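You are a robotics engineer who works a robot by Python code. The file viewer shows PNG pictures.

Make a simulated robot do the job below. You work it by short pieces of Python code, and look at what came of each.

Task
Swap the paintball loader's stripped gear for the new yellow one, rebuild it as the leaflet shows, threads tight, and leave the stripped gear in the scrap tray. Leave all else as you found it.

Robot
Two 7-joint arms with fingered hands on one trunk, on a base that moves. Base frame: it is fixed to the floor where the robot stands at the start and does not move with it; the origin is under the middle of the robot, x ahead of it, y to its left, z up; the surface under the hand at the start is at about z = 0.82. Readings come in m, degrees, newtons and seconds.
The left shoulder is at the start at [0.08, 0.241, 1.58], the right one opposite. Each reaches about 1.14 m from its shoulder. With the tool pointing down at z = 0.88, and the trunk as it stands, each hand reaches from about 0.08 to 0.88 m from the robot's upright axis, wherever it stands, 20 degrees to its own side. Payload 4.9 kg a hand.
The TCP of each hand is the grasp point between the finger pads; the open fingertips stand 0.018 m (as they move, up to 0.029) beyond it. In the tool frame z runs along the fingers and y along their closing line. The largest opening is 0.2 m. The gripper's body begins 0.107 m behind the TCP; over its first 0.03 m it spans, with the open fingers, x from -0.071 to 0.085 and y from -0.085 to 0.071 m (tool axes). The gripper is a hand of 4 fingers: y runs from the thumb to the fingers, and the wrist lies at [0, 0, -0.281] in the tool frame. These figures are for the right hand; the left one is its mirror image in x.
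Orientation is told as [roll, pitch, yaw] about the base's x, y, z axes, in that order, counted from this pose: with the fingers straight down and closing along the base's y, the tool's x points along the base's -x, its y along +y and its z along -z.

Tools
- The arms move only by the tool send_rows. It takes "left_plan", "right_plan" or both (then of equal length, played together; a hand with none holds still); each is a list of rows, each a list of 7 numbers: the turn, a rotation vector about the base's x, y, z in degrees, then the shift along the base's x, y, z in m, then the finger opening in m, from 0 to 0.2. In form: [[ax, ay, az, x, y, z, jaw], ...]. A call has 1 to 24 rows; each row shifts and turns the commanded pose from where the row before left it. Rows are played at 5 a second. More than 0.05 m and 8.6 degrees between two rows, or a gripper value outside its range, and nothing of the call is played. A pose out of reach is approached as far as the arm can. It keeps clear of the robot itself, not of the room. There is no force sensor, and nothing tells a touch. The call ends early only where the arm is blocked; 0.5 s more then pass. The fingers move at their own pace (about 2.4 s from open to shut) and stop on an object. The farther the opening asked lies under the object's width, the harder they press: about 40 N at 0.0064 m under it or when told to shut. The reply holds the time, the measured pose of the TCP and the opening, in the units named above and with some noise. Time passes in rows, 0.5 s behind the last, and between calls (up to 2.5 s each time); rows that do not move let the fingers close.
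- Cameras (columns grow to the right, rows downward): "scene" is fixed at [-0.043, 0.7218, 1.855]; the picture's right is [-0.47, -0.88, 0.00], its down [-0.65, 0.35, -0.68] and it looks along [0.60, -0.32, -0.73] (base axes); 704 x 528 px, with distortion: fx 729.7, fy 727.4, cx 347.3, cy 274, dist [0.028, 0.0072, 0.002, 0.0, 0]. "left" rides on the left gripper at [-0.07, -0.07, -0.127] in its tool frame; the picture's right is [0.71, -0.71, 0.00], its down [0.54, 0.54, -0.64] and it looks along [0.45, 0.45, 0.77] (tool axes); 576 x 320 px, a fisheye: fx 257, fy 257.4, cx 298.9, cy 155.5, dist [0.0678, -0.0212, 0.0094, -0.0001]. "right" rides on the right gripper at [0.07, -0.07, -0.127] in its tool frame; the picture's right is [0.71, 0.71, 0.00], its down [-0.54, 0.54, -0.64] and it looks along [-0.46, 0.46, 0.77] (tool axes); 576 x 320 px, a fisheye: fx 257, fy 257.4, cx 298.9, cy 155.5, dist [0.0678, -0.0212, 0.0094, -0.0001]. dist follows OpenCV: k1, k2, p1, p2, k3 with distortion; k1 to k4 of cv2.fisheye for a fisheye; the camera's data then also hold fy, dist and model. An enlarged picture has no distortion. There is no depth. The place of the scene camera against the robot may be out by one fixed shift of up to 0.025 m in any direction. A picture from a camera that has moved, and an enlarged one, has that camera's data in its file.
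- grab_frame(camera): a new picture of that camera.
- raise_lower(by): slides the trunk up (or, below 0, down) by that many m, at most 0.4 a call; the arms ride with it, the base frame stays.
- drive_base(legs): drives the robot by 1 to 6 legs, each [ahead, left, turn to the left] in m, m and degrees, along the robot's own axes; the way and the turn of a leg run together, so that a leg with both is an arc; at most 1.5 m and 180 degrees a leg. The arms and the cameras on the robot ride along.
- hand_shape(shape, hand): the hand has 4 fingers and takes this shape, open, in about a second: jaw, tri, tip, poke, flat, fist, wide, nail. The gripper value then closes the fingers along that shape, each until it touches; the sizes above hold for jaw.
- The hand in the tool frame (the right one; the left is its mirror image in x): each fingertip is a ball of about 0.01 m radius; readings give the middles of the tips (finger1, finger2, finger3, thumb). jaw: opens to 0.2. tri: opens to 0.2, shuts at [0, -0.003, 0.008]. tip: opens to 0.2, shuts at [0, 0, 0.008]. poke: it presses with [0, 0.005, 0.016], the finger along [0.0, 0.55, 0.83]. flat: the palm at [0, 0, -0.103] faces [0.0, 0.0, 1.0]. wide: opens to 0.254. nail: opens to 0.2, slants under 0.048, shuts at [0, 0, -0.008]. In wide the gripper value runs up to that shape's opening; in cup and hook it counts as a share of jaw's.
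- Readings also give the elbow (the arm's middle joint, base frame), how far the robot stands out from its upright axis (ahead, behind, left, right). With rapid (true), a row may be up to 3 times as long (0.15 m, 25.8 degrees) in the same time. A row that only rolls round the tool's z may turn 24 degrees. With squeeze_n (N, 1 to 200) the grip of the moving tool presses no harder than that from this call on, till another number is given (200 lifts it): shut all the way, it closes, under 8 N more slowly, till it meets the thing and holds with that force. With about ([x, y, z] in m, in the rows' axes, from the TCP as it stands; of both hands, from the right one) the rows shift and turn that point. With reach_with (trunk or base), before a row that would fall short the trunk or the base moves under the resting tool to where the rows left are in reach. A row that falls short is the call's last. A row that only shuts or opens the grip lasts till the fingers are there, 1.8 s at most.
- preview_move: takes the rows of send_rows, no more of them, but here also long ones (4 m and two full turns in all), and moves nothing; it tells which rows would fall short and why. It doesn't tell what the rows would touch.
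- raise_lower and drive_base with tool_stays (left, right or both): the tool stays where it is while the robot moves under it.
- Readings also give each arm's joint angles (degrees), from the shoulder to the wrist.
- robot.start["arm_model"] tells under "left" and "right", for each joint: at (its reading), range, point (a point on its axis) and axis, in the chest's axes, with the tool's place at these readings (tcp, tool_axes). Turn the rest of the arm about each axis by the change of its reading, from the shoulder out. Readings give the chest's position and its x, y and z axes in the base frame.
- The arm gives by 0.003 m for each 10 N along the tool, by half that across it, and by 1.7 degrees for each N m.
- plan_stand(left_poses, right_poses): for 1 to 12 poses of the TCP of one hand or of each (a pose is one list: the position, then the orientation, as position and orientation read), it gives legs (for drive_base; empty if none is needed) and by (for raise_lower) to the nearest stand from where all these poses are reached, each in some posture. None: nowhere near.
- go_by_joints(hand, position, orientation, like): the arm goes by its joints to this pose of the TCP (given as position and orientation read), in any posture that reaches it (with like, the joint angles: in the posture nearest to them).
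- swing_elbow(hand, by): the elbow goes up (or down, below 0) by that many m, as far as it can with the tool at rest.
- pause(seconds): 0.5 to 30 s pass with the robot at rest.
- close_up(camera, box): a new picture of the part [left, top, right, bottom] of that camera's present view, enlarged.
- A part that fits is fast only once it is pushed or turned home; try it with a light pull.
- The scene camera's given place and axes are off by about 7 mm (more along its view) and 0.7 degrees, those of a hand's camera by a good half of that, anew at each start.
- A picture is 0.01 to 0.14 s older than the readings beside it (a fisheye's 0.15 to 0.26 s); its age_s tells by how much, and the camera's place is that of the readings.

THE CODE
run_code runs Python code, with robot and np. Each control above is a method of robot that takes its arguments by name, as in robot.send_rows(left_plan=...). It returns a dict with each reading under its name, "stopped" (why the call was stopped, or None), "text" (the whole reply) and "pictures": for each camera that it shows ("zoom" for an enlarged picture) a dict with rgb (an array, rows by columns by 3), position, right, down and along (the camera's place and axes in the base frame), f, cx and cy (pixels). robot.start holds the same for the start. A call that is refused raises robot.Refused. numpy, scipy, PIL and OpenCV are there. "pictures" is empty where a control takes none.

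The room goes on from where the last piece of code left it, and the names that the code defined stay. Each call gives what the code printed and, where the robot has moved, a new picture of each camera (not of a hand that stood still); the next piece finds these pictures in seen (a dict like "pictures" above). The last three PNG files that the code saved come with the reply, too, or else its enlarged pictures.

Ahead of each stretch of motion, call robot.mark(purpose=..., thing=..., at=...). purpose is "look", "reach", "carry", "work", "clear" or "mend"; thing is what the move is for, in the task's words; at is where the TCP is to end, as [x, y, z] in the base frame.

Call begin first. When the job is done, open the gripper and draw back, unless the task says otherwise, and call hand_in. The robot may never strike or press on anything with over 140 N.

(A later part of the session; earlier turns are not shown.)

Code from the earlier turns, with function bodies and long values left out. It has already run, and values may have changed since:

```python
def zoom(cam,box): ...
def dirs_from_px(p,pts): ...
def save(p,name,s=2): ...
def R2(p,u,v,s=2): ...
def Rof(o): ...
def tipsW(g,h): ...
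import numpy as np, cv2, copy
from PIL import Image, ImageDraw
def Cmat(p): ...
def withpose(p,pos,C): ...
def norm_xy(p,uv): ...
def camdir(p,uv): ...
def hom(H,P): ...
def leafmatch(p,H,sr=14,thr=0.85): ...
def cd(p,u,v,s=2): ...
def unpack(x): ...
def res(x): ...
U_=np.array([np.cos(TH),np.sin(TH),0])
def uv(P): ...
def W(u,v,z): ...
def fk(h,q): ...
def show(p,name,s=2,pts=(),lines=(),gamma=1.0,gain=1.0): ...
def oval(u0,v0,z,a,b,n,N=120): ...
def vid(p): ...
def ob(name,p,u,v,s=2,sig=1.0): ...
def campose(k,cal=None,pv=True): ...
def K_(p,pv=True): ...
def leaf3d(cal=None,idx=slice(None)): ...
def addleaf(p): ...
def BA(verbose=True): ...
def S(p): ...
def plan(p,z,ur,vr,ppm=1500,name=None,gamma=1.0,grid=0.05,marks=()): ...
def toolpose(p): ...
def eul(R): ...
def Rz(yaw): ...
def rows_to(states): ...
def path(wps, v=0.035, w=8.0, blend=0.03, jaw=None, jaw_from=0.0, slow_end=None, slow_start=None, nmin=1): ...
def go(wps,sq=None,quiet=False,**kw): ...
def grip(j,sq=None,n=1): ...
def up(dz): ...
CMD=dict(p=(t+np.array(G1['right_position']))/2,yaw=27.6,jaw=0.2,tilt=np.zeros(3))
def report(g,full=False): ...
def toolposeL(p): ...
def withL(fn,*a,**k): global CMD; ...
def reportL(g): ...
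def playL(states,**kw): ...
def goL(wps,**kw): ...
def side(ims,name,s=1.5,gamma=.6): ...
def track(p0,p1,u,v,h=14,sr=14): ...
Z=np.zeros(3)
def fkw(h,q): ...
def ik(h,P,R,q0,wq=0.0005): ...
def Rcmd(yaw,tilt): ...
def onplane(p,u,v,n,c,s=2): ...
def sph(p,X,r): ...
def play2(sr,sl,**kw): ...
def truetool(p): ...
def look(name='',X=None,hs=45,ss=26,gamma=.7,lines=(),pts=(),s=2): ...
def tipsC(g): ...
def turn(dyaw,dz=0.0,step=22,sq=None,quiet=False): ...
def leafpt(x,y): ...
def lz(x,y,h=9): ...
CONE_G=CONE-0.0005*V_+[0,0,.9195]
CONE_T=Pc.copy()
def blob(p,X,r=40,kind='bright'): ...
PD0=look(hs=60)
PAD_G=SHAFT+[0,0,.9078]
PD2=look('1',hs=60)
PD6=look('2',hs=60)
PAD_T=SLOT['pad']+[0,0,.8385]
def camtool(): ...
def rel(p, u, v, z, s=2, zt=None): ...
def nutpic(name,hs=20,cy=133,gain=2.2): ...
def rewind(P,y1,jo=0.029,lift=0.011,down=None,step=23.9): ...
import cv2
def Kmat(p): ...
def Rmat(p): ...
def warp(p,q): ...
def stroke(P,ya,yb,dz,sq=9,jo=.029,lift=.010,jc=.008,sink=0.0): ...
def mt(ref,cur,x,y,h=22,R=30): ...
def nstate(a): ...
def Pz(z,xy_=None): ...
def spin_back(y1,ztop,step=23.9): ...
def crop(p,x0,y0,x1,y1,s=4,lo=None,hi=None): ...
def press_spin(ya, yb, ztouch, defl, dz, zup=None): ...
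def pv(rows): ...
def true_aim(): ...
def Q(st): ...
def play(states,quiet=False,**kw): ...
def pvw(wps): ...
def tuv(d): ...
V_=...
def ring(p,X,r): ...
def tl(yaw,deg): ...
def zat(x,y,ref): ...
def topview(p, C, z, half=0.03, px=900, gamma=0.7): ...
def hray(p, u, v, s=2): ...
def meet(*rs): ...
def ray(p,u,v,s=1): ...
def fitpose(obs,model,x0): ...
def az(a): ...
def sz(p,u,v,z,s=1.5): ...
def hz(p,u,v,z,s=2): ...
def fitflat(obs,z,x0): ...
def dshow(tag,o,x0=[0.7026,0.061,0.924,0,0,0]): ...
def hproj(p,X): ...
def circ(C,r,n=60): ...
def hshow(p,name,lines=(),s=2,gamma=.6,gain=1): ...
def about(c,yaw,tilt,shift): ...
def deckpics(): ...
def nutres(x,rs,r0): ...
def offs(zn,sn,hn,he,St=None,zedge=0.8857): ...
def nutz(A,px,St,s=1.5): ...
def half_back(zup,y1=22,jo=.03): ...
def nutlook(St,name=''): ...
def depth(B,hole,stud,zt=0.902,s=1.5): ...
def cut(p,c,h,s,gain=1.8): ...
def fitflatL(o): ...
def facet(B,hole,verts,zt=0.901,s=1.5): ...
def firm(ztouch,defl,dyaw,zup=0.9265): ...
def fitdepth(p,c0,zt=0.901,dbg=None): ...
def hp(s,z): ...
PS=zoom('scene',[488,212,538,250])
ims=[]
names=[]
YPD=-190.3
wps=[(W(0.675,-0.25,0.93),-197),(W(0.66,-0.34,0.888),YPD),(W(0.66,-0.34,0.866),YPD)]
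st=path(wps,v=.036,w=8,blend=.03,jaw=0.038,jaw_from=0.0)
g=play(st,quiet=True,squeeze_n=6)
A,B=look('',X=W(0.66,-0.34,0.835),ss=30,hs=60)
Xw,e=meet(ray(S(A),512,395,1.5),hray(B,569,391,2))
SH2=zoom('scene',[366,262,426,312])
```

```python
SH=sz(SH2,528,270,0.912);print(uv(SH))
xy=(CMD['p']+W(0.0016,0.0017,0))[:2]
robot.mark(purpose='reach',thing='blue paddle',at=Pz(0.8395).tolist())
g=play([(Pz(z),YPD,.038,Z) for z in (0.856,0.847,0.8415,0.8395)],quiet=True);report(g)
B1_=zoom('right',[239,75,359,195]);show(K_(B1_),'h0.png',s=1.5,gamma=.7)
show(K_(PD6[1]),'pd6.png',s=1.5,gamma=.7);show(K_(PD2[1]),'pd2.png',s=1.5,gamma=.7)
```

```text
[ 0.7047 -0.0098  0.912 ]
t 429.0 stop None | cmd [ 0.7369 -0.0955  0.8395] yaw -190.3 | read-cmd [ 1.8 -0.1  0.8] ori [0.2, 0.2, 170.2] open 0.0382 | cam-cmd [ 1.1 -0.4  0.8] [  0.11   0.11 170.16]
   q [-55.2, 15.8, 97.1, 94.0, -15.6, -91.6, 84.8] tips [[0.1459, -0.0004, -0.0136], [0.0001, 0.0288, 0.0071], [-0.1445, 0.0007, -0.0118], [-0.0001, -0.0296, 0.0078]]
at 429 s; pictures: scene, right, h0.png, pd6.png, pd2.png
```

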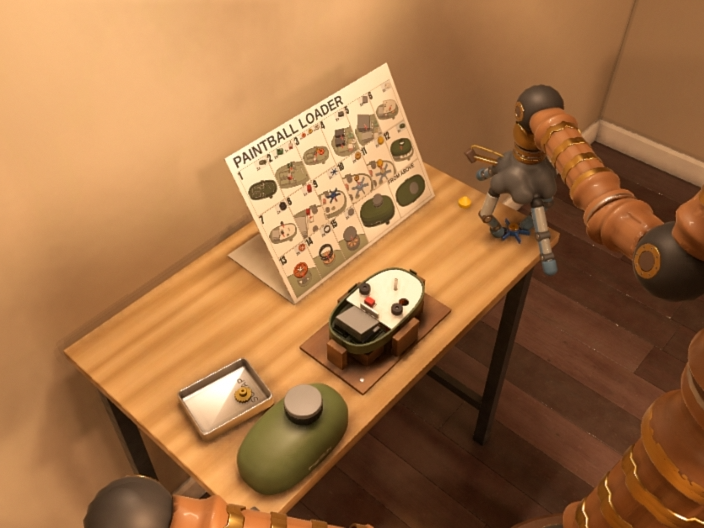

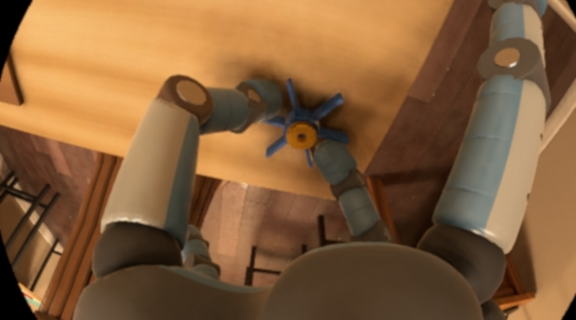

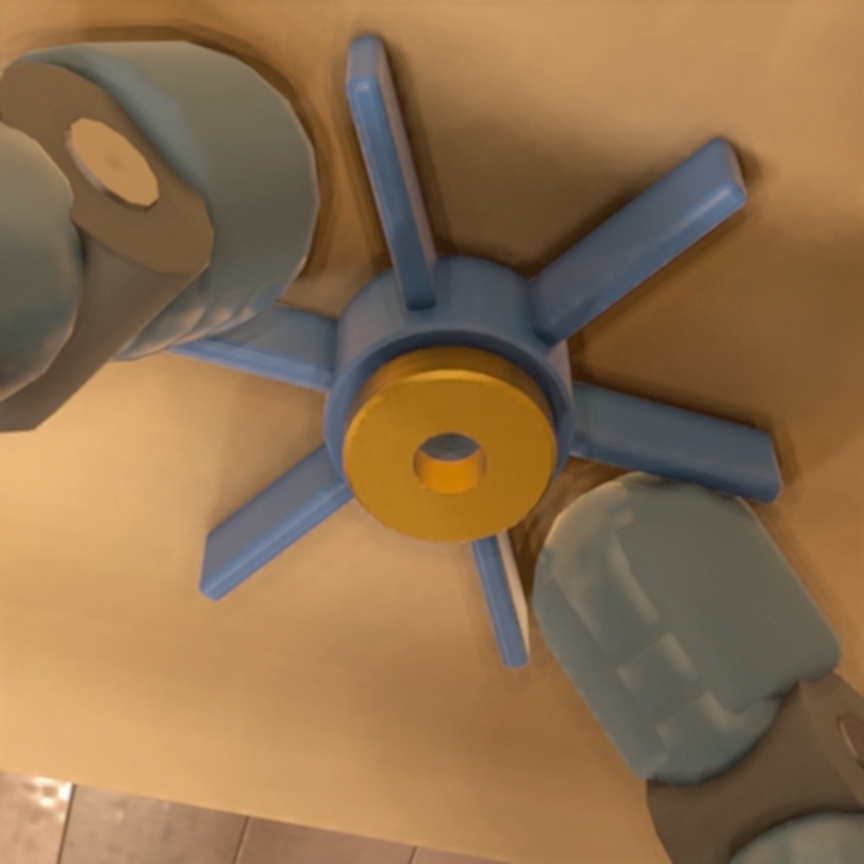

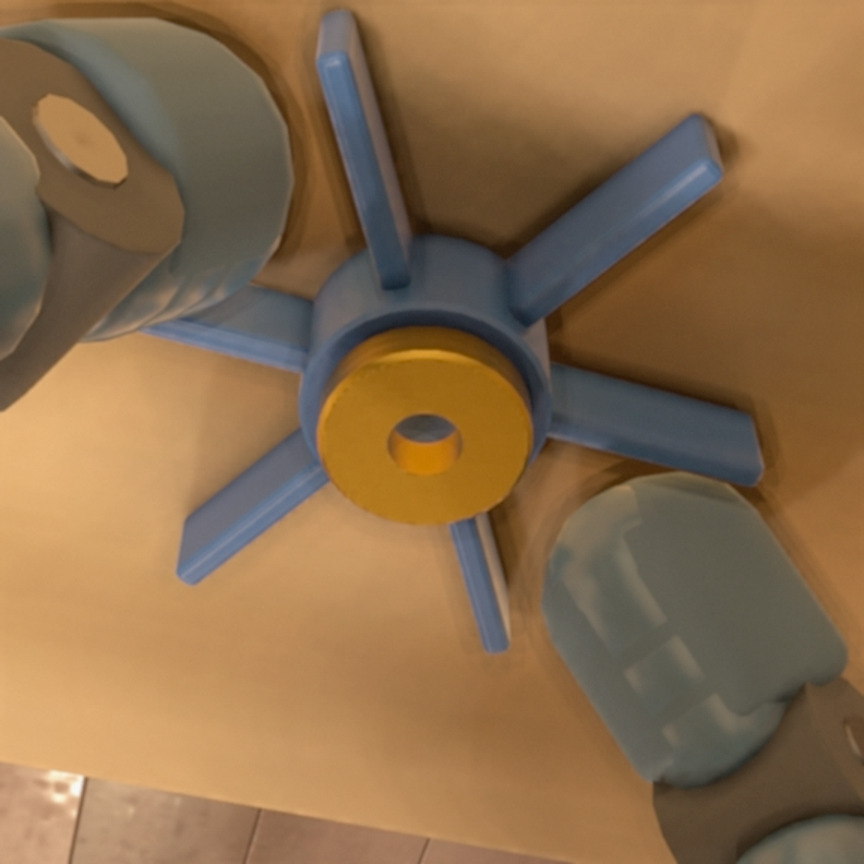

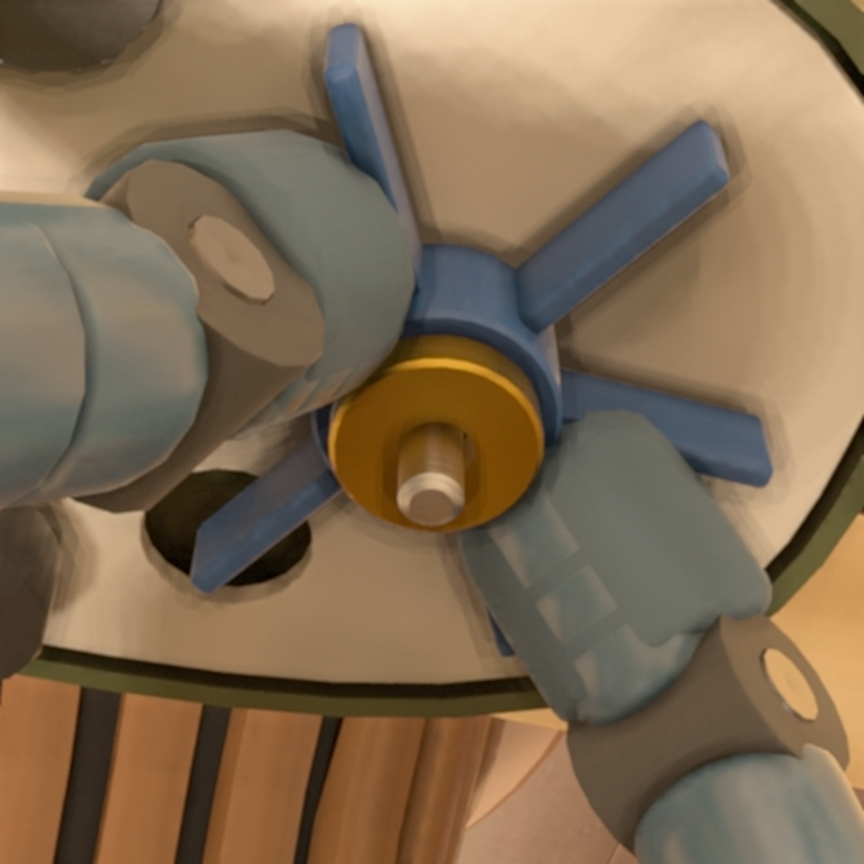

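```python
xy=(CMD['p']+0.0014*az(-120))[:2]
g=play([(Pz(0.8397),YPD,.030,Z),(Pz(0.8397),YPD,.012,Z)],quiet=True,squeeze_n=6);report(g)
robot.mark(purpose='carry',thing='blue paddle and brass washer',at=[SH[0],SH[1],0.9075])
g=play([(Pz(z),YPD,.012,Z) for z in (0.8415,0.845,0.851,0.859,0.868)],quiet=True);report(g)
A,B=look('',X=Pz(0.86),ss=30,hs=60)
```

```text
t 430.4 stop None | cmd [ 0.7366 -0.0969  0.8397] yaw -190.3 | read-cmd [0.4 0.2 2.1] ori [0.2, 0.2, 170.2] open 0.0223 | cam-cmd [ 0.9 -0.4  1.4] [  0.07   0.21 170.23]
   q [-55.6, 15.7, 97.6, 94.3, -15.5, -91.7, 84.7] tips [[0.1315, 0.0001, -0.0031], [-0.0001, 0.0183, 0.007], [-0.1334, 0.0, -0.0029], [0.0002, -0.0188, 0.0064]]
t 431.8 stop None | cmd [ 0.7366 -0.0969  0.868 ] yaw -190.3 | read-cmd [-0.7  0.   1. ] ori [0.2, 0.3, 170.2] open 0.0219 | cam-cmd [ 0.7 -0.5  1.4] [  0.14   0.32 170.21]
   q [-55.7, 16.3, 97.4, 98.2, -16.2, -95.4, 84.0] tips [[0.1157, 0.0004, 0.0061], [-0.0001, 0.0183, 0.007], [-0.1155, 0.0001, 0.0056], [0.0002, -0.0188, 0.0064]]
at 432 s; pictures: scene, right, s.png, h.png
```

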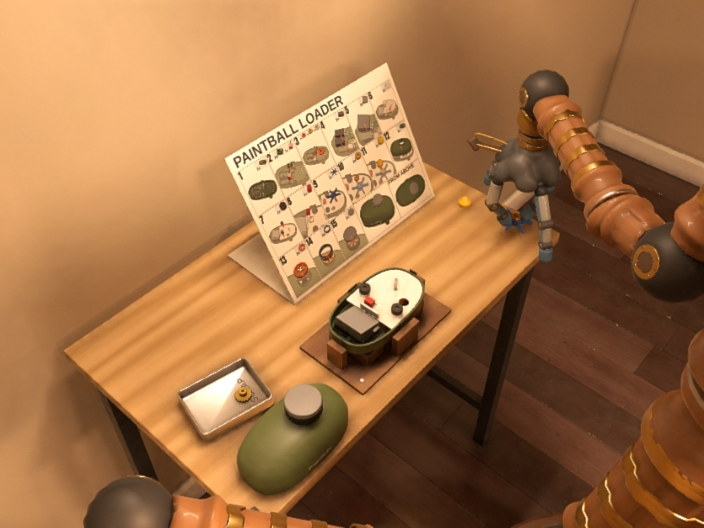

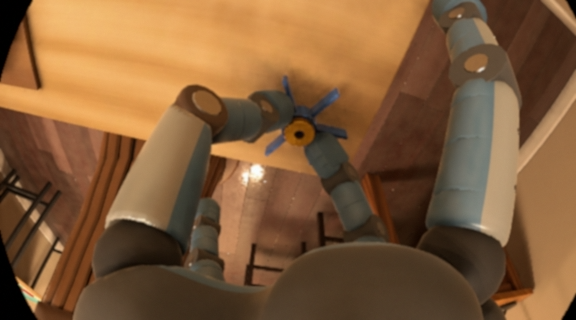

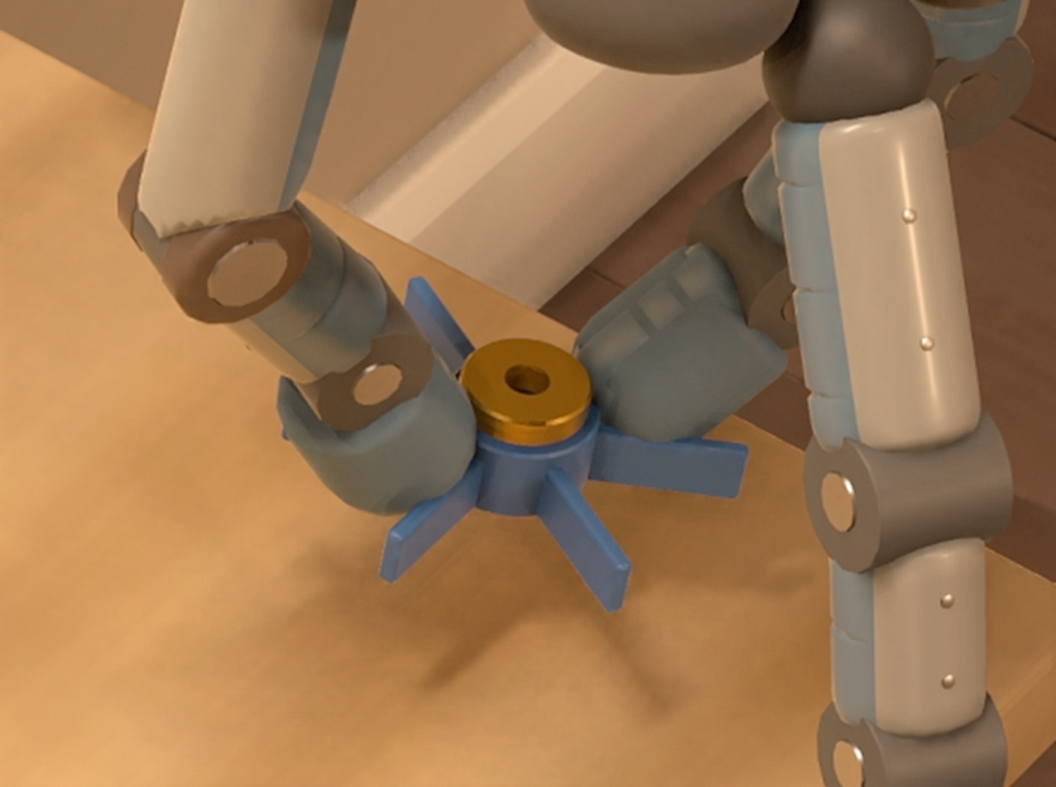

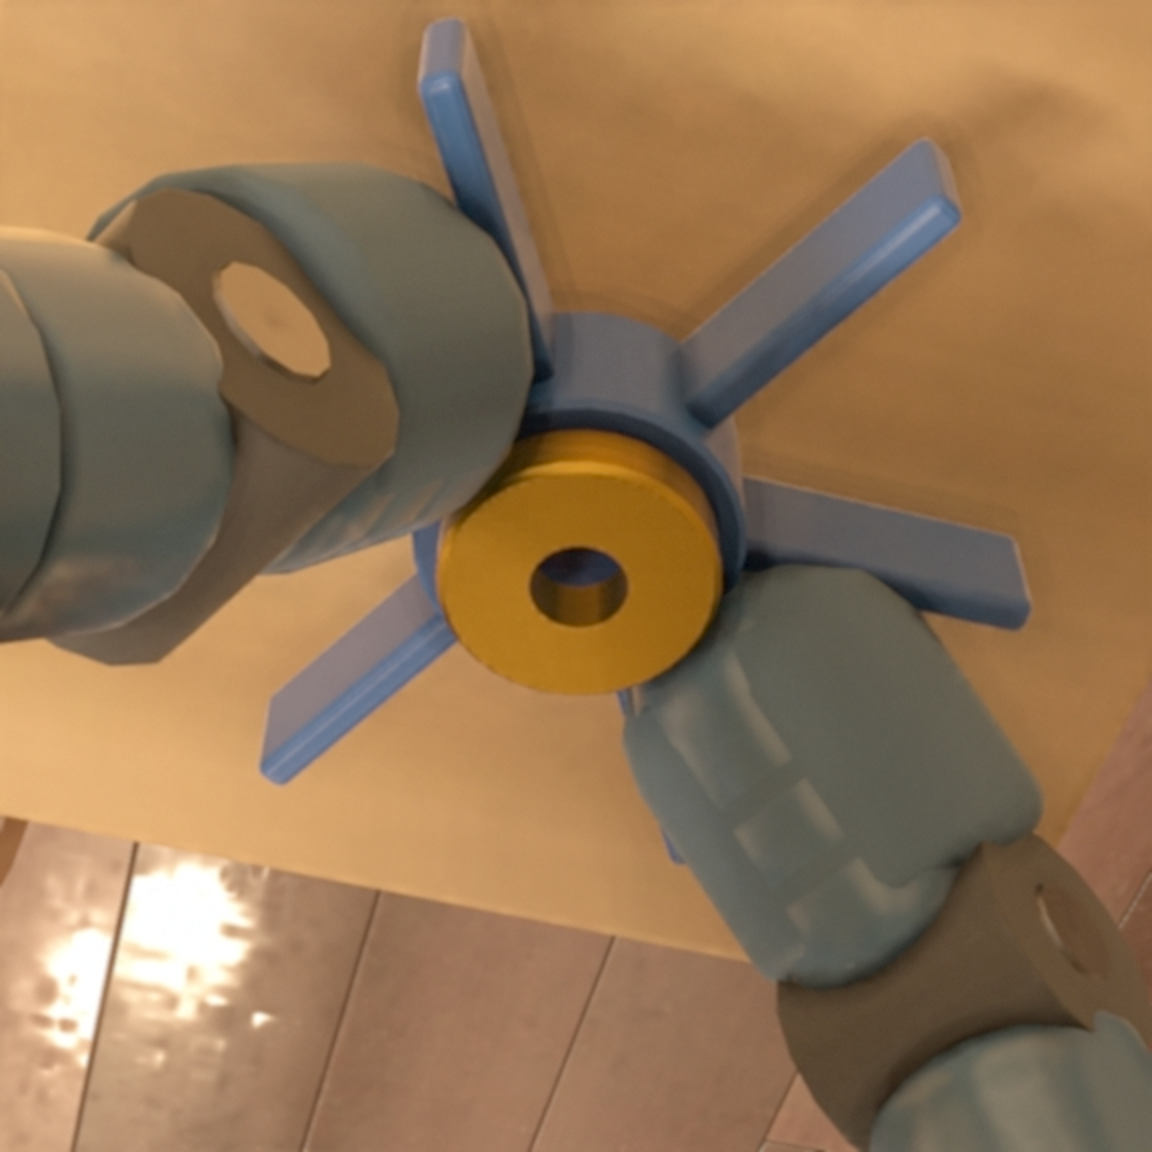

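```python
PH0=B
def eased(wps,n,blend=.03,jaw=None):
    fine=[(CMD['p'].copy(),CMD['yaw'],CMD['jaw'],CMD['tilt'].copy())]+path(wps,v=.001,w=.3,blend=blend)
    m=len(fine)-1;out=[]
    for k in range(1,n+1):
        t=k/n;s=t-np.sin(2*np.pi*t)/(2*np.pi)*.8;s_=fine[int(round(s*m))];out.append((s_[0],s_[1],s_[2] if jaw is None else jaw,s_[3]))
    return out
us,vs,_=uv(SH)
st=eased([(W(0.664,-0.325,0.915),YPD),(W(0.69,-0.13,0.958),YPD),(W(us,vs-0.004,0.955),YPD),(W(us,vs,0.9425),YPD)],18)
print(np.round(np.linalg.norm(np.diff([CMD['p']]+[s[0] for s in st],axis=0),axis=1)*1000))
g=play(st,quiet=True);report(g)
A,B=look('',X=W(us,vs,0.92),ss=30,hs=60)
```

```text
[ 5.  6. 10. 15. 21. 27. 31. 35. 38. 37. 35. 31. 27. 21. 15. 10.  6.  4.]
t 435.7 stop None | cmd [0.6667 0.2283 0.9425] yaw -190.3 | read-cmd [-0.3  0.8  0.1] ori [-0.2, 0.0, 170.1] open 0.0218 | cam-cmd [-0.1 -0.5  1.4] [ -0.04  -0.08 170.07]
   q [-75.8, 33.3, 89.8, 98.7, -33.4, -97.3, 108.8] tips [[0.1157, 0.0004, 0.0061], [-0.0001, 0.0183, 0.007], [-0.1155, 0.0001, 0.0056], [0.0002, -0.0188, 0.0064]]
at 436 s; pictures: scene, right, s.png, h.png
```

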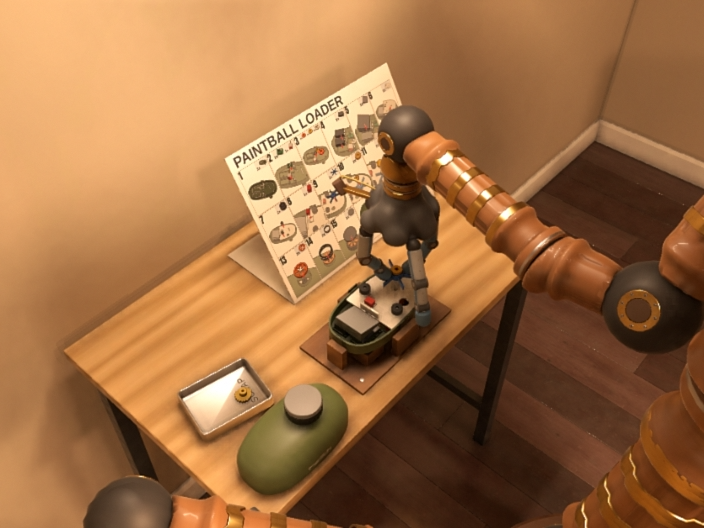

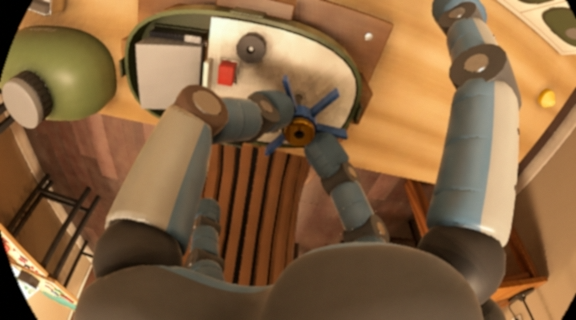

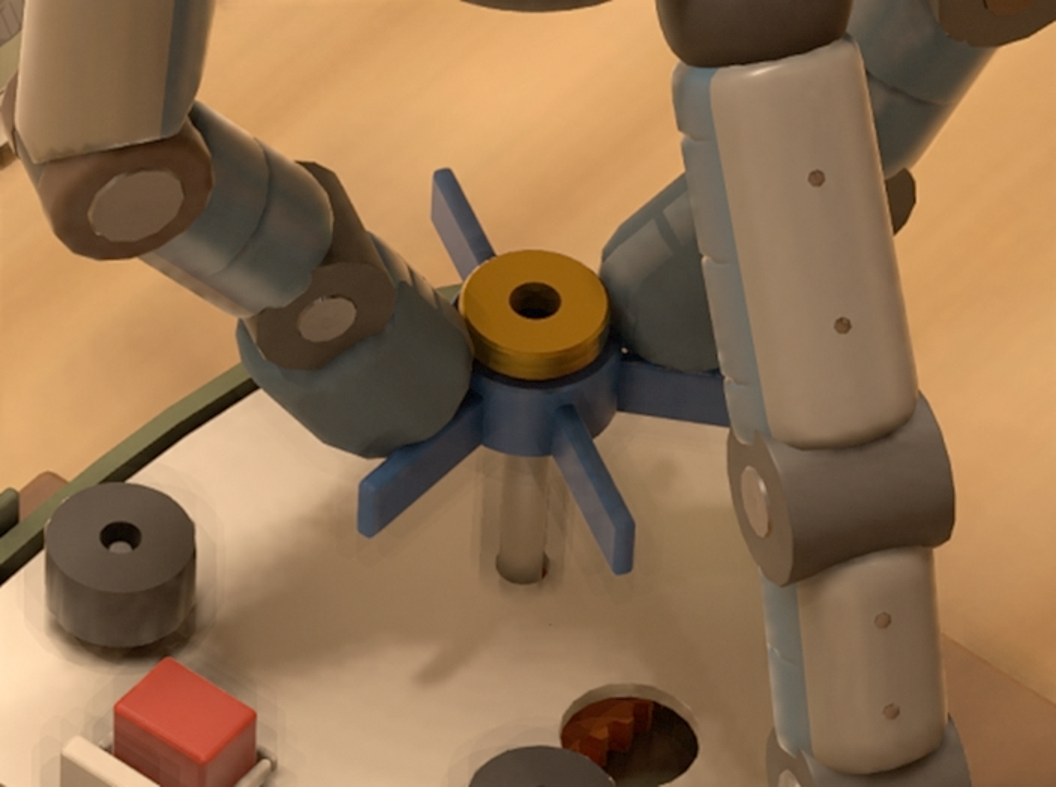

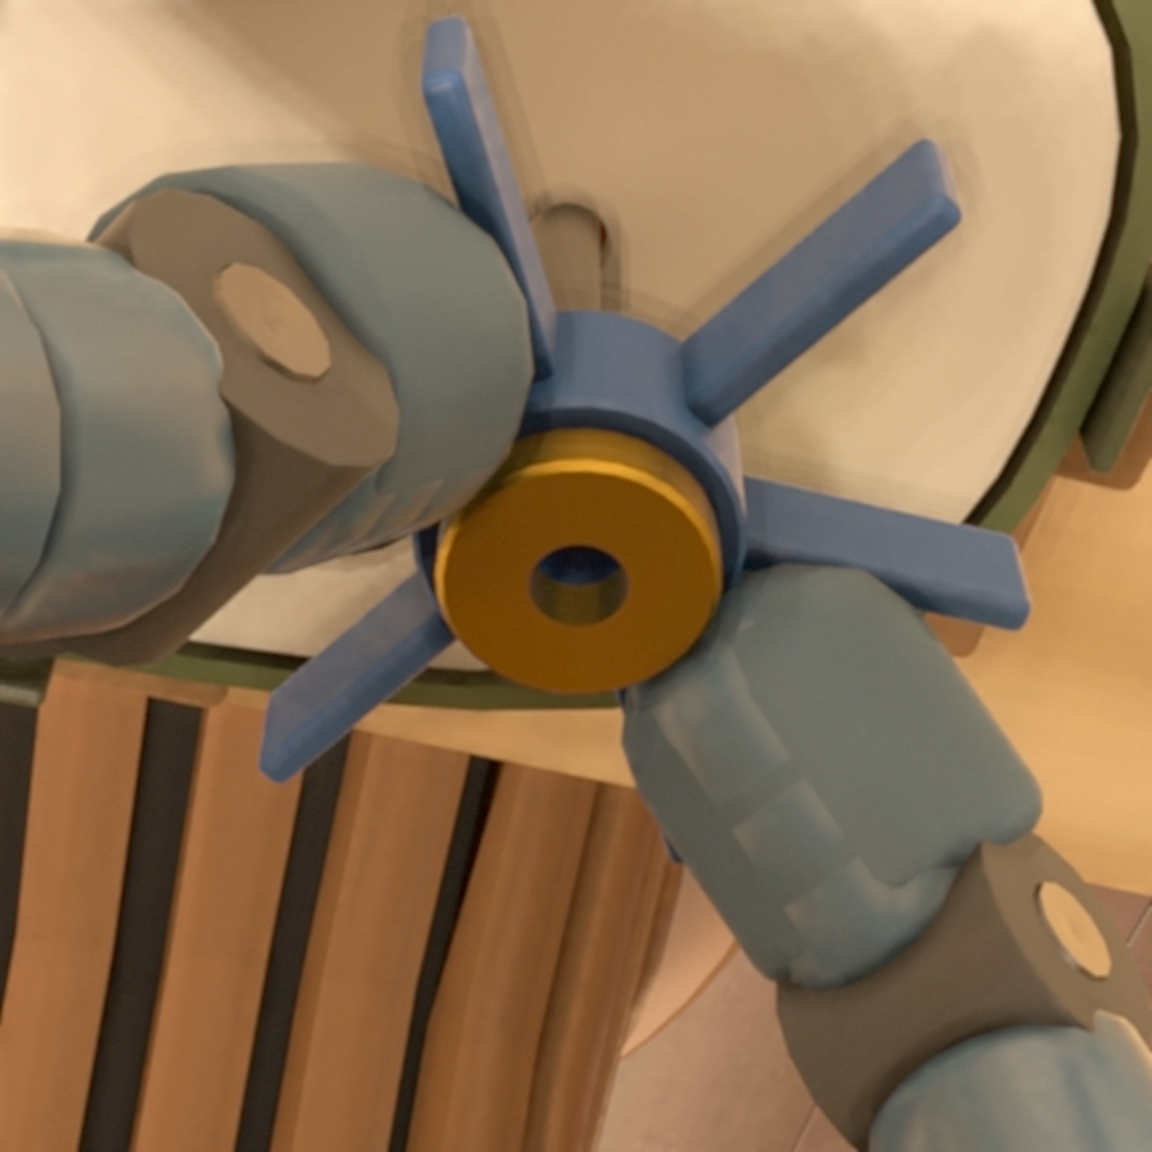

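```python
import inspect
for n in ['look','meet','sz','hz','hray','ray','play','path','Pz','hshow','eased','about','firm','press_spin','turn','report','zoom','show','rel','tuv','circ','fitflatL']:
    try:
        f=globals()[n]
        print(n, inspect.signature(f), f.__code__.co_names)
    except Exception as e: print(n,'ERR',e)
print(CMD, SH, uv(SH), YPD)
print(uv(CMD['p']))
```

```text
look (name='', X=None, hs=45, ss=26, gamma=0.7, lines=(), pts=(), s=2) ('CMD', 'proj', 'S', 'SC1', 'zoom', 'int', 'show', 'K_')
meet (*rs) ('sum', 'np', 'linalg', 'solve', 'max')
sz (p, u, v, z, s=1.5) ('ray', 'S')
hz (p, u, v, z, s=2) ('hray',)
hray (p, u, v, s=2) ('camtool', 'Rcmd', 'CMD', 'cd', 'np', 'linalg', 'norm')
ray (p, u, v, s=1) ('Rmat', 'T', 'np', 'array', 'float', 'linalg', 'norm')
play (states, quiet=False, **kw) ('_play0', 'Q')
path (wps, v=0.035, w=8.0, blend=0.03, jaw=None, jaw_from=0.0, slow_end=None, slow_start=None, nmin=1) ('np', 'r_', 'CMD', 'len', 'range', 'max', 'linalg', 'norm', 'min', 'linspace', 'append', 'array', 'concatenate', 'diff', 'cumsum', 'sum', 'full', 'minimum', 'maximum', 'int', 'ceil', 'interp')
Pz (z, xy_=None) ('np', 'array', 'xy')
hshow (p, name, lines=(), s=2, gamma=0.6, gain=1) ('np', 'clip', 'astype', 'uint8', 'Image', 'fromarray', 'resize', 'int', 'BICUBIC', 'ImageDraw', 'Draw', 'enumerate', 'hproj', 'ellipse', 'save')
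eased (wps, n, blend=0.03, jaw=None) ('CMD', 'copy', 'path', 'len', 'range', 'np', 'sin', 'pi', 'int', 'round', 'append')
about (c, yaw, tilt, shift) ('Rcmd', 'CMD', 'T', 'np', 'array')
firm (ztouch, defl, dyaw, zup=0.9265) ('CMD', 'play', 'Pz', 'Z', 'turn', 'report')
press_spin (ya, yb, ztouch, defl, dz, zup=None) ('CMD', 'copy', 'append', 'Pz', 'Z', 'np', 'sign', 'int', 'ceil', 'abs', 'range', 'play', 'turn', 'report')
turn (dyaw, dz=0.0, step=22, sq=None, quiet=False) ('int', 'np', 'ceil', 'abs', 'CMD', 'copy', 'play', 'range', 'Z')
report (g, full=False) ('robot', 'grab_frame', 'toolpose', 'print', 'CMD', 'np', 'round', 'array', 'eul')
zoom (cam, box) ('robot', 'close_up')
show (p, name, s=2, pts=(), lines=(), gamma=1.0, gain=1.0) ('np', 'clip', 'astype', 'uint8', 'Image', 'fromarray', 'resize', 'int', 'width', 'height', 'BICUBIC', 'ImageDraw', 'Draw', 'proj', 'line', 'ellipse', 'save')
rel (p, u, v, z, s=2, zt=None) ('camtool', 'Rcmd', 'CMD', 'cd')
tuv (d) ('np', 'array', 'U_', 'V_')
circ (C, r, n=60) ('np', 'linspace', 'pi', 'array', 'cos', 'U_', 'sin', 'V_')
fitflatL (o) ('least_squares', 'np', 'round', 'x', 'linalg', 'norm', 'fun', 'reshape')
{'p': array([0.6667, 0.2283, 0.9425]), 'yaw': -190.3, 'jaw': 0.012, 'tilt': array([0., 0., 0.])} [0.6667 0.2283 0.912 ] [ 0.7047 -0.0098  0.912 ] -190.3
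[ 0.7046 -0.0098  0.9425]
at 436 s; pictures: none, as the robot has not moved
```

```python
A,B=look('',X=np.array([0.6667,0.2283,0.922]),hs=60,ss=26)
print(A['rgb'].shape,B['rgb'].shape)
```

```text
(525, 704, 3) (576, 576, 3)
at 436 s; pictures: s.png, h.png
```

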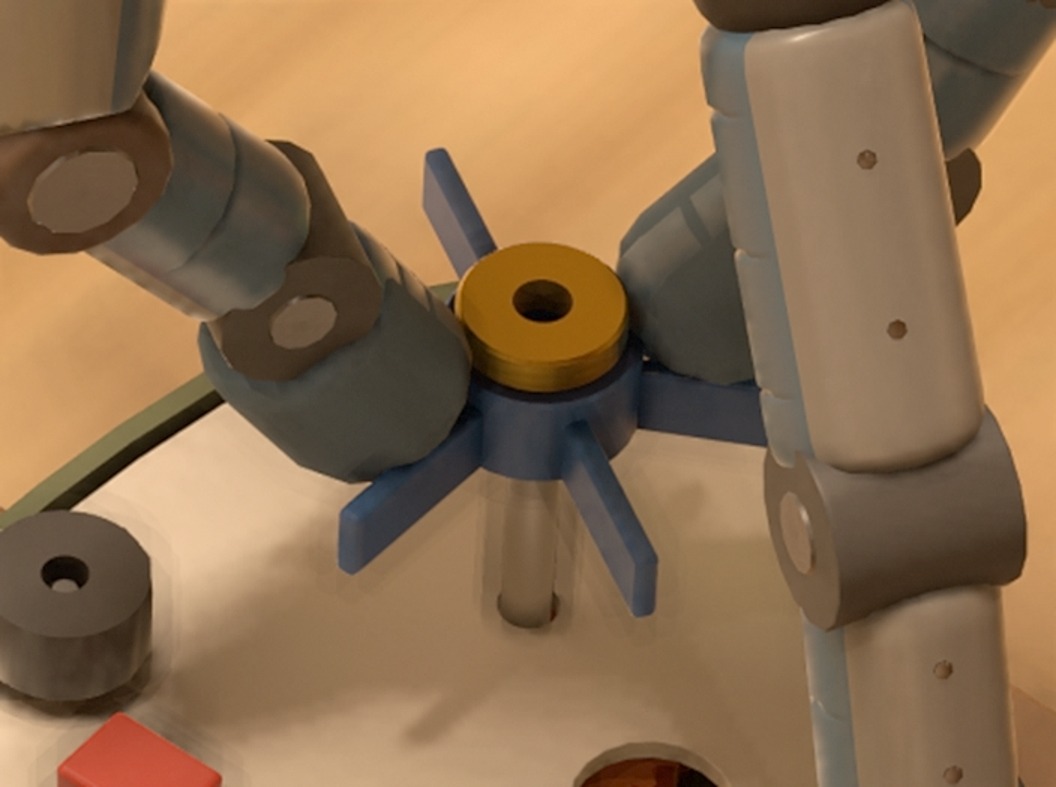

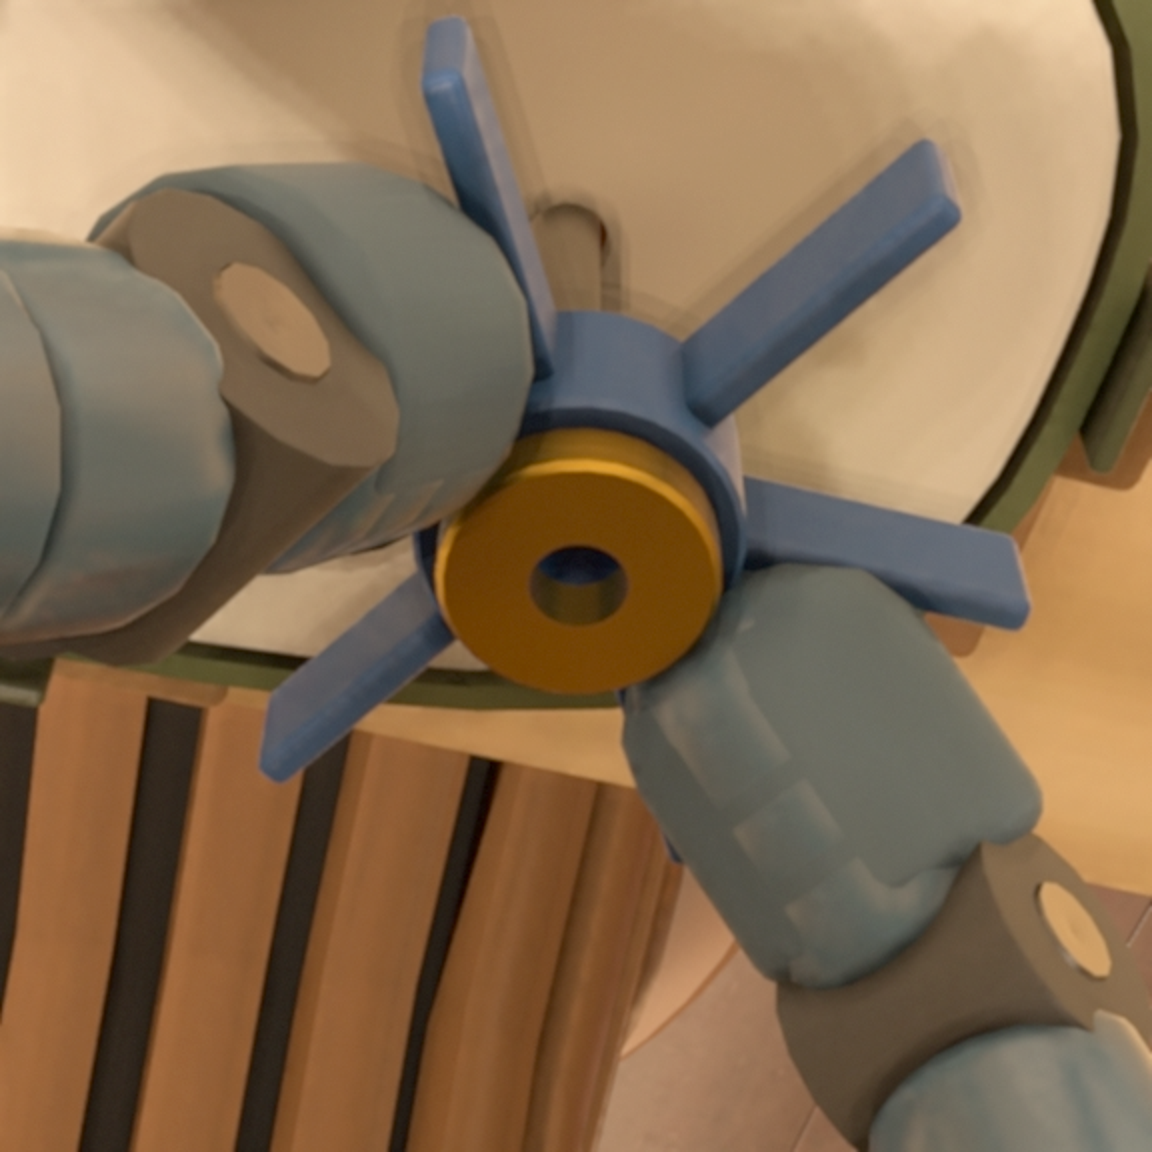

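```python
print('washer meet',meet(ray(S(A),542,300,1.5),hray(B,579,585,2)))
print('shaft meet',meet(ray(S(A),526,603,1.5),hray(B,569,235,2)))
for z in (0.9385,0.9395,0.9405):
    print(z,'washer s',uv(sz(A,542,300,z)),'h',uv(hz(B,579,585,z)))
for z in (0.8857,):
    print('shaft s',uv(sz(A,526,603,z)),'h',uv(hz(B,569,235,z)))
print(robot.grab_frame(camera='right')['text'][:600])
```

```text
washer meet (array([0.6673, 0.2289, 0.9376]), np.float64(0.4531715686447248))
shaft meet (array([0.6666, 0.2292, 0.8865]), np.float64(0.9693079099060601))
0.9385 washer s [ 0.7048 -0.0092  0.9385] h [ 0.7063 -0.0088  0.9385]
0.9395 washer s [ 0.7042 -0.0085  0.9395] h [ 0.707  -0.0087  0.9395]
0.9405 washer s [ 0.7036 -0.0077  0.9405] h [ 0.7077 -0.0085  0.9405]
shaft s [ 0.705  -0.0105  0.8857] h [ 0.7051 -0.0082  0.8857]
taken
at 436 s; pictures: none, as the robot has not moved
```

```python
Ps=sz(A,526,603,0.8857); Ph=hz(B,569,235,0.8857)
def vline(P,z0,z1): return np.array([[P[0],P[1],z] for z in np.linspace(z0,z1,30)])
def atz(P,z): return np.array([P[0],P[1],z])
show(S(A),'s.png',s=1.5,gamma=0.7,lines=[vline(Ps,0.8857,0.939),circ(atz(Ps,0.8857),0.003),circ(atz(Ps,0.912),0.003),circ(atz(Ps,0.9205),0.011),circ(atz(Ps,0.9385),0.0095)])
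hshow(B,'h.png',lines=[vline(Ph,0.8857,0.939),circ(atz(Ph,0.8857),0.003),circ(atz(Ph,0.912),0.003),circ(atz(Ph,0.9205),0.011),circ(atz(Ph,0.9385),0.0095)])
```

```text
at 436 s; pictures: s.png, h.png
```

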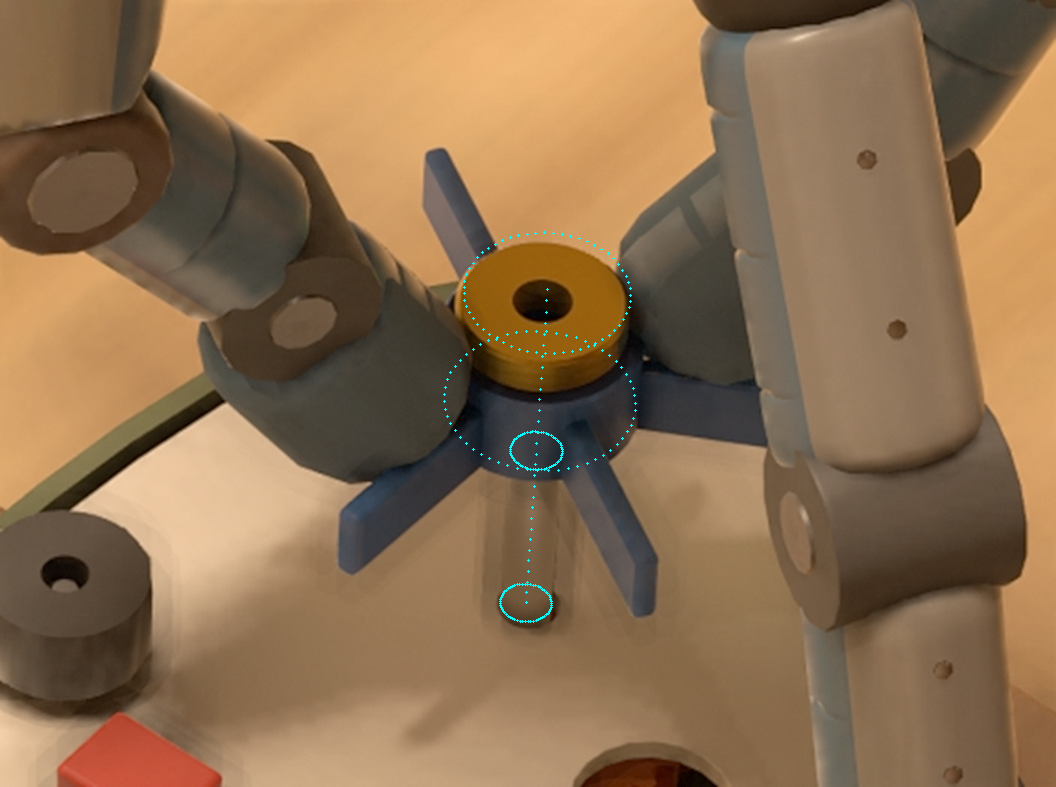

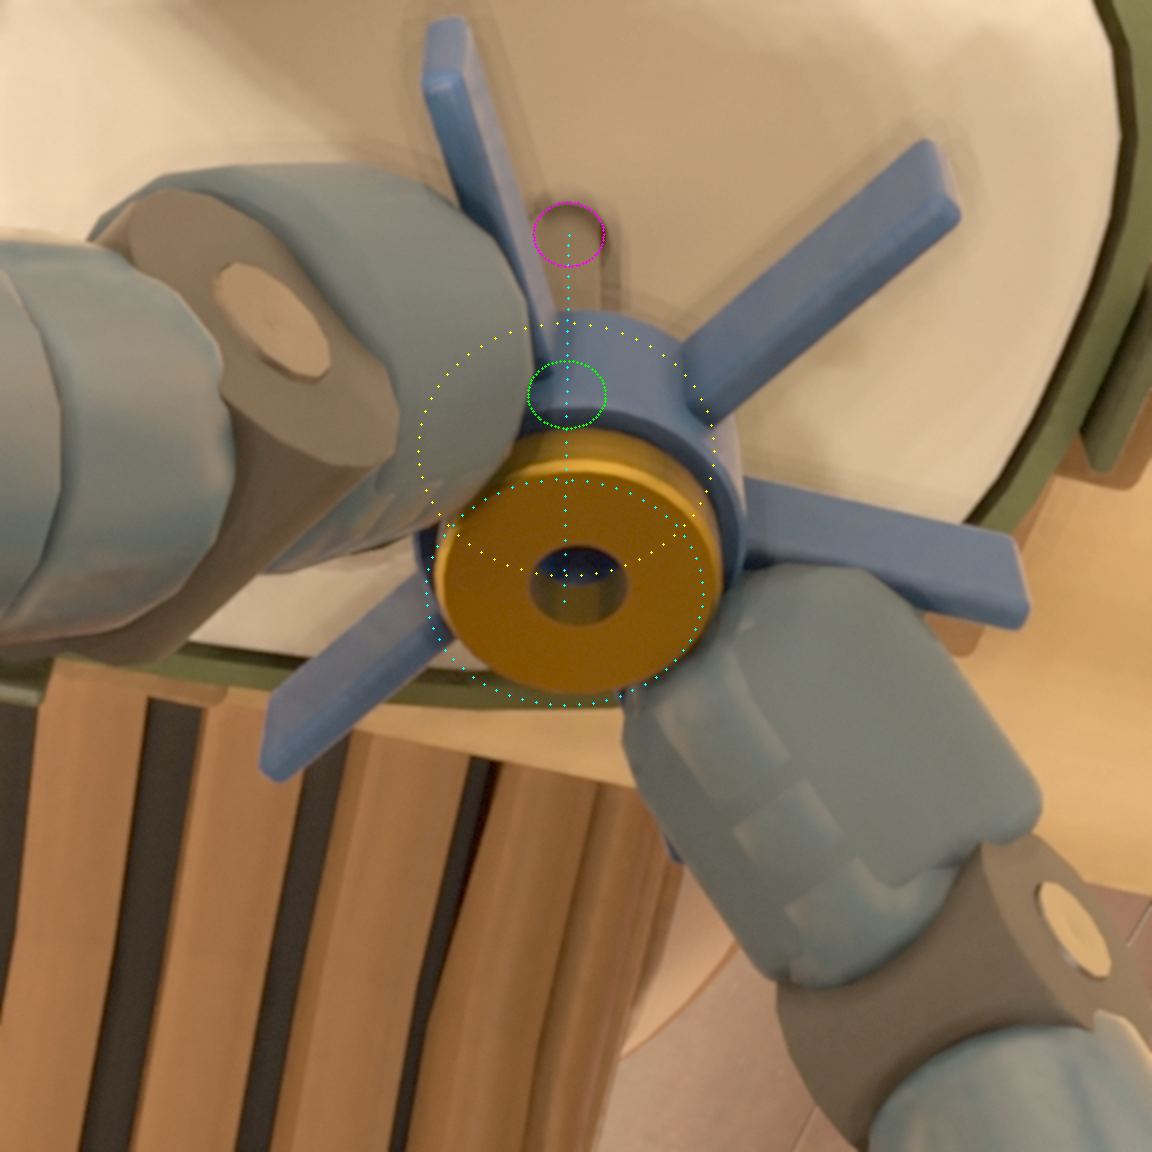

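```python
xy=(CMD['p']-0.0009*U_+0.0008*V_)[:2]
robot.mark(purpose='carry',thing='blue paddle with brass washer',at=[float(xy[0]),float(xy[1]),0.9075])
g=play([(Pz(z),YPD,0.012,Z) for z in (0.9395,0.937,0.9355)])
A,B=look('',X=np.array([0.6667,0.2283,0.917]),hs=60,ss=26)
```

```text
t 436.7 stop None | cmd [0.6656 0.2287 0.9355] yaw -190.3 | read-cmd [-0.2 -0.5  0.2] ori [-0.2, 0.0, 170.1] open 0.0218 | cam-cmd [-0.5  1.   2.4] [ -0.24   0.07 170.  ]
   q [-76.3, 33.0, 90.3, 98.2, -33.0, -96.5, 109.2] tips [[0.1157, 0.0004, 0.0061], [-0.0001, 0.0183, 0.007], [-0.1155, 0.0001, 0.0056], [0.0002, -0.0188, 0.0064]]
at 437 s; pictures: scene, right, s.png, h.png
```

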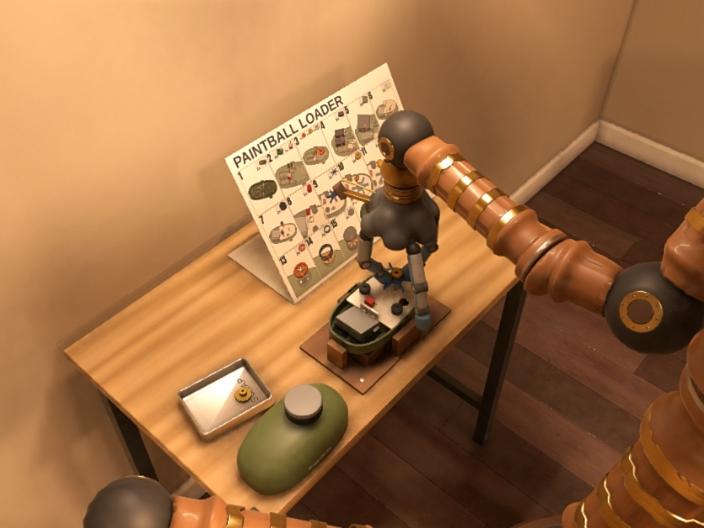

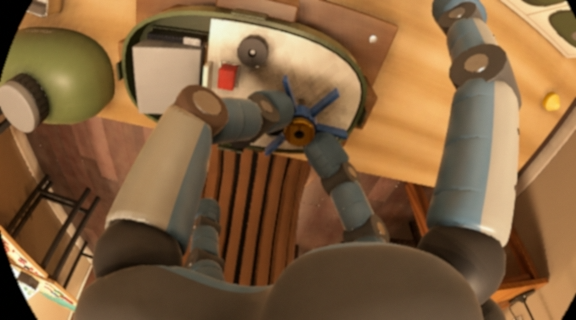

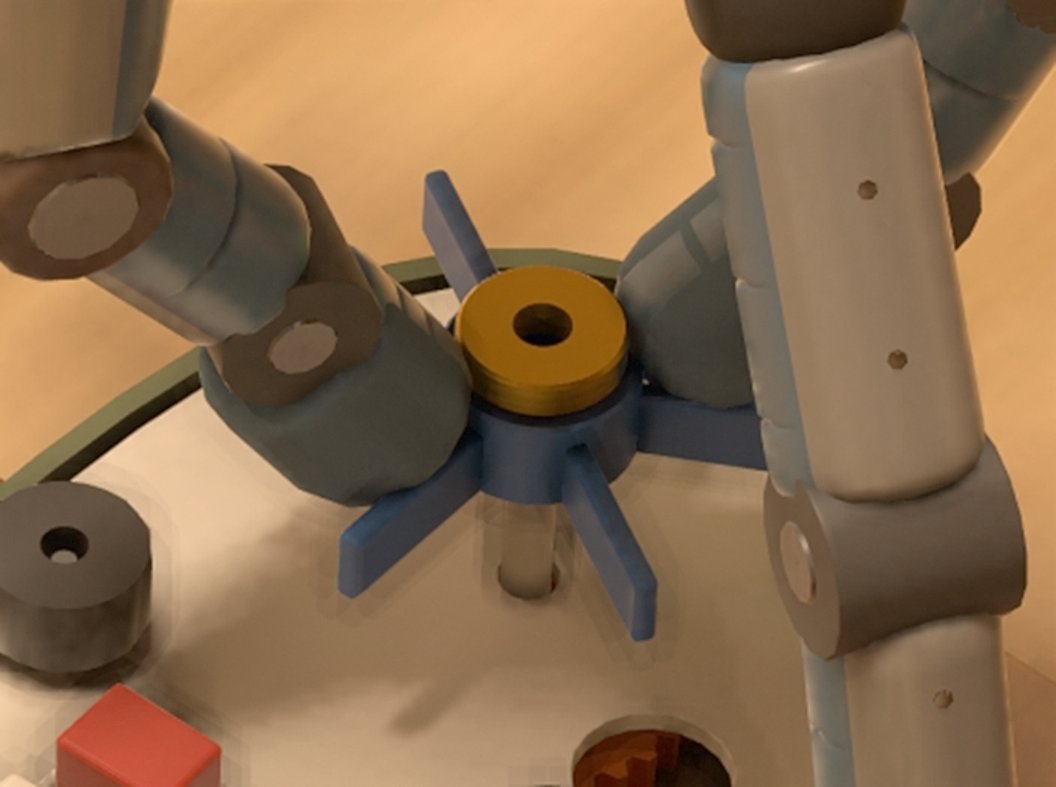

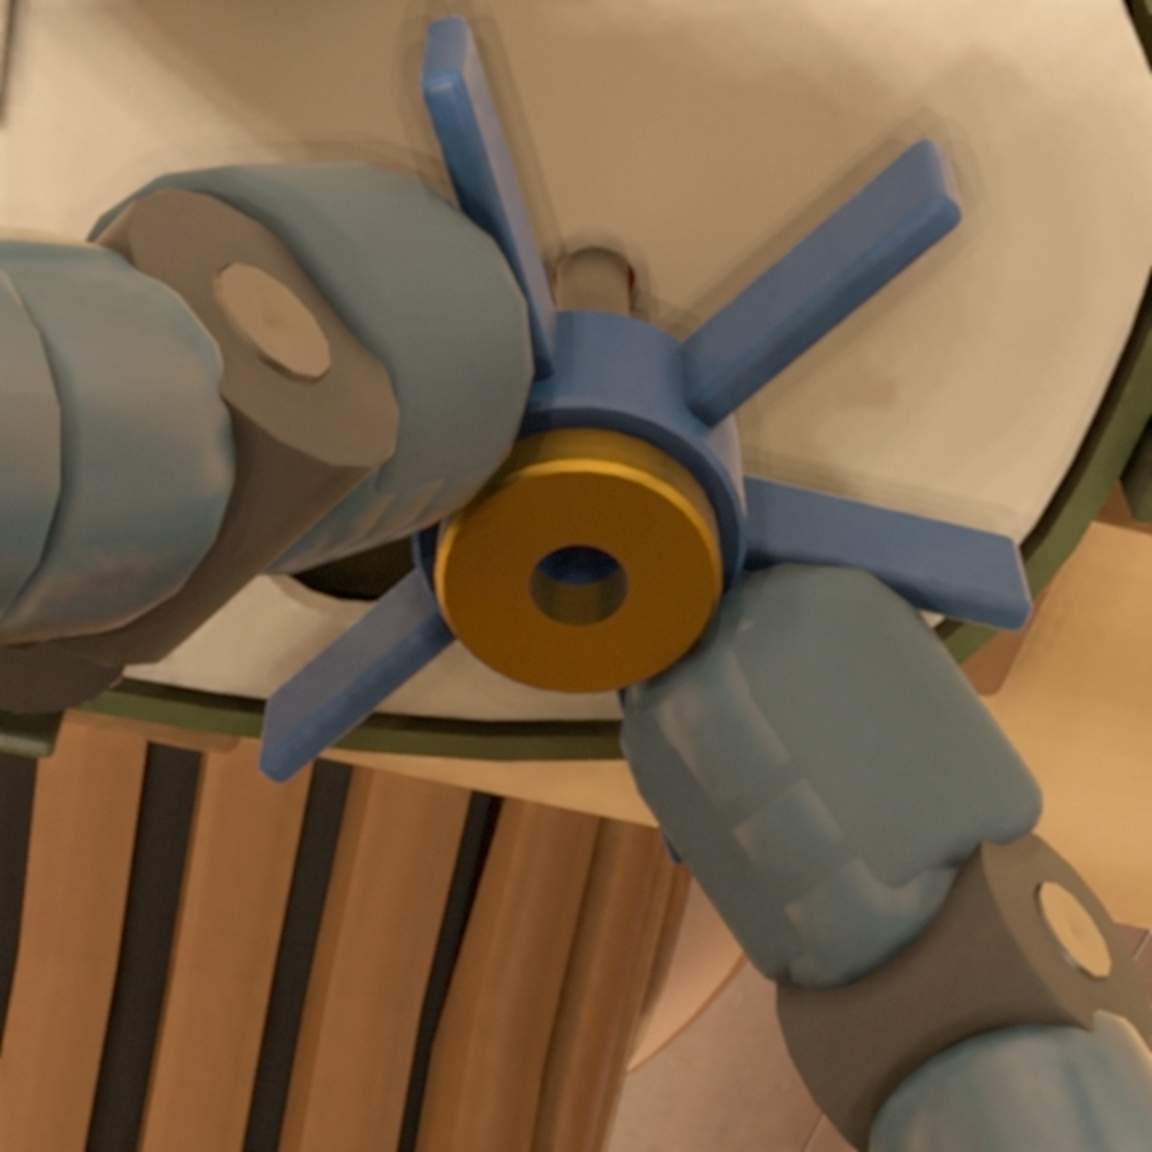

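```python
Ps=sz(A,526,575,0.8857); Ph=hz(B,594,280,0.8857)
zt=CMD['p'][2]-0.004
print('shaft',uv(Ps),uv(Ph)); print('washer',uv(sz(A,542.5,324,zt)),uv(hz(B,579,585,zt)))
print(meet(ray(S(A),542.5,324,1.5),hray(B,579,585,2)))
zb=CMD['p'][2]-0.022
show(S(A),'s.png',s=1.5,gamma=0.7,lines=[vline(Ps,0.8857,zt),circ(atz(Ps,0.8857),0.003),circ(atz(Ps,0.912),0.003),circ(atz(Ps,zb),0.0112),circ(atz(Ps,zt),0.0097)])
hshow(B,'h.png',lines=[vline(Ph,0.8857,zt),circ(atz(Ph,0.8857),0.003),circ(atz(Ph,0.912),0.003),circ(atz(Ph,zb),0.0112),circ(atz(Ph,zt),0.0097)])
```

```text
shaft [ 0.7049 -0.0103  0.8857] [ 0.7043 -0.0096  0.8857]
washer [ 0.7033 -0.0081  0.9315] [ 0.7054 -0.0081  0.9315]
(array([0.6659, 0.2292, 0.9301]), np.float64(0.38375704930329785))
at 437 s; pictures: s.png, h.png
```

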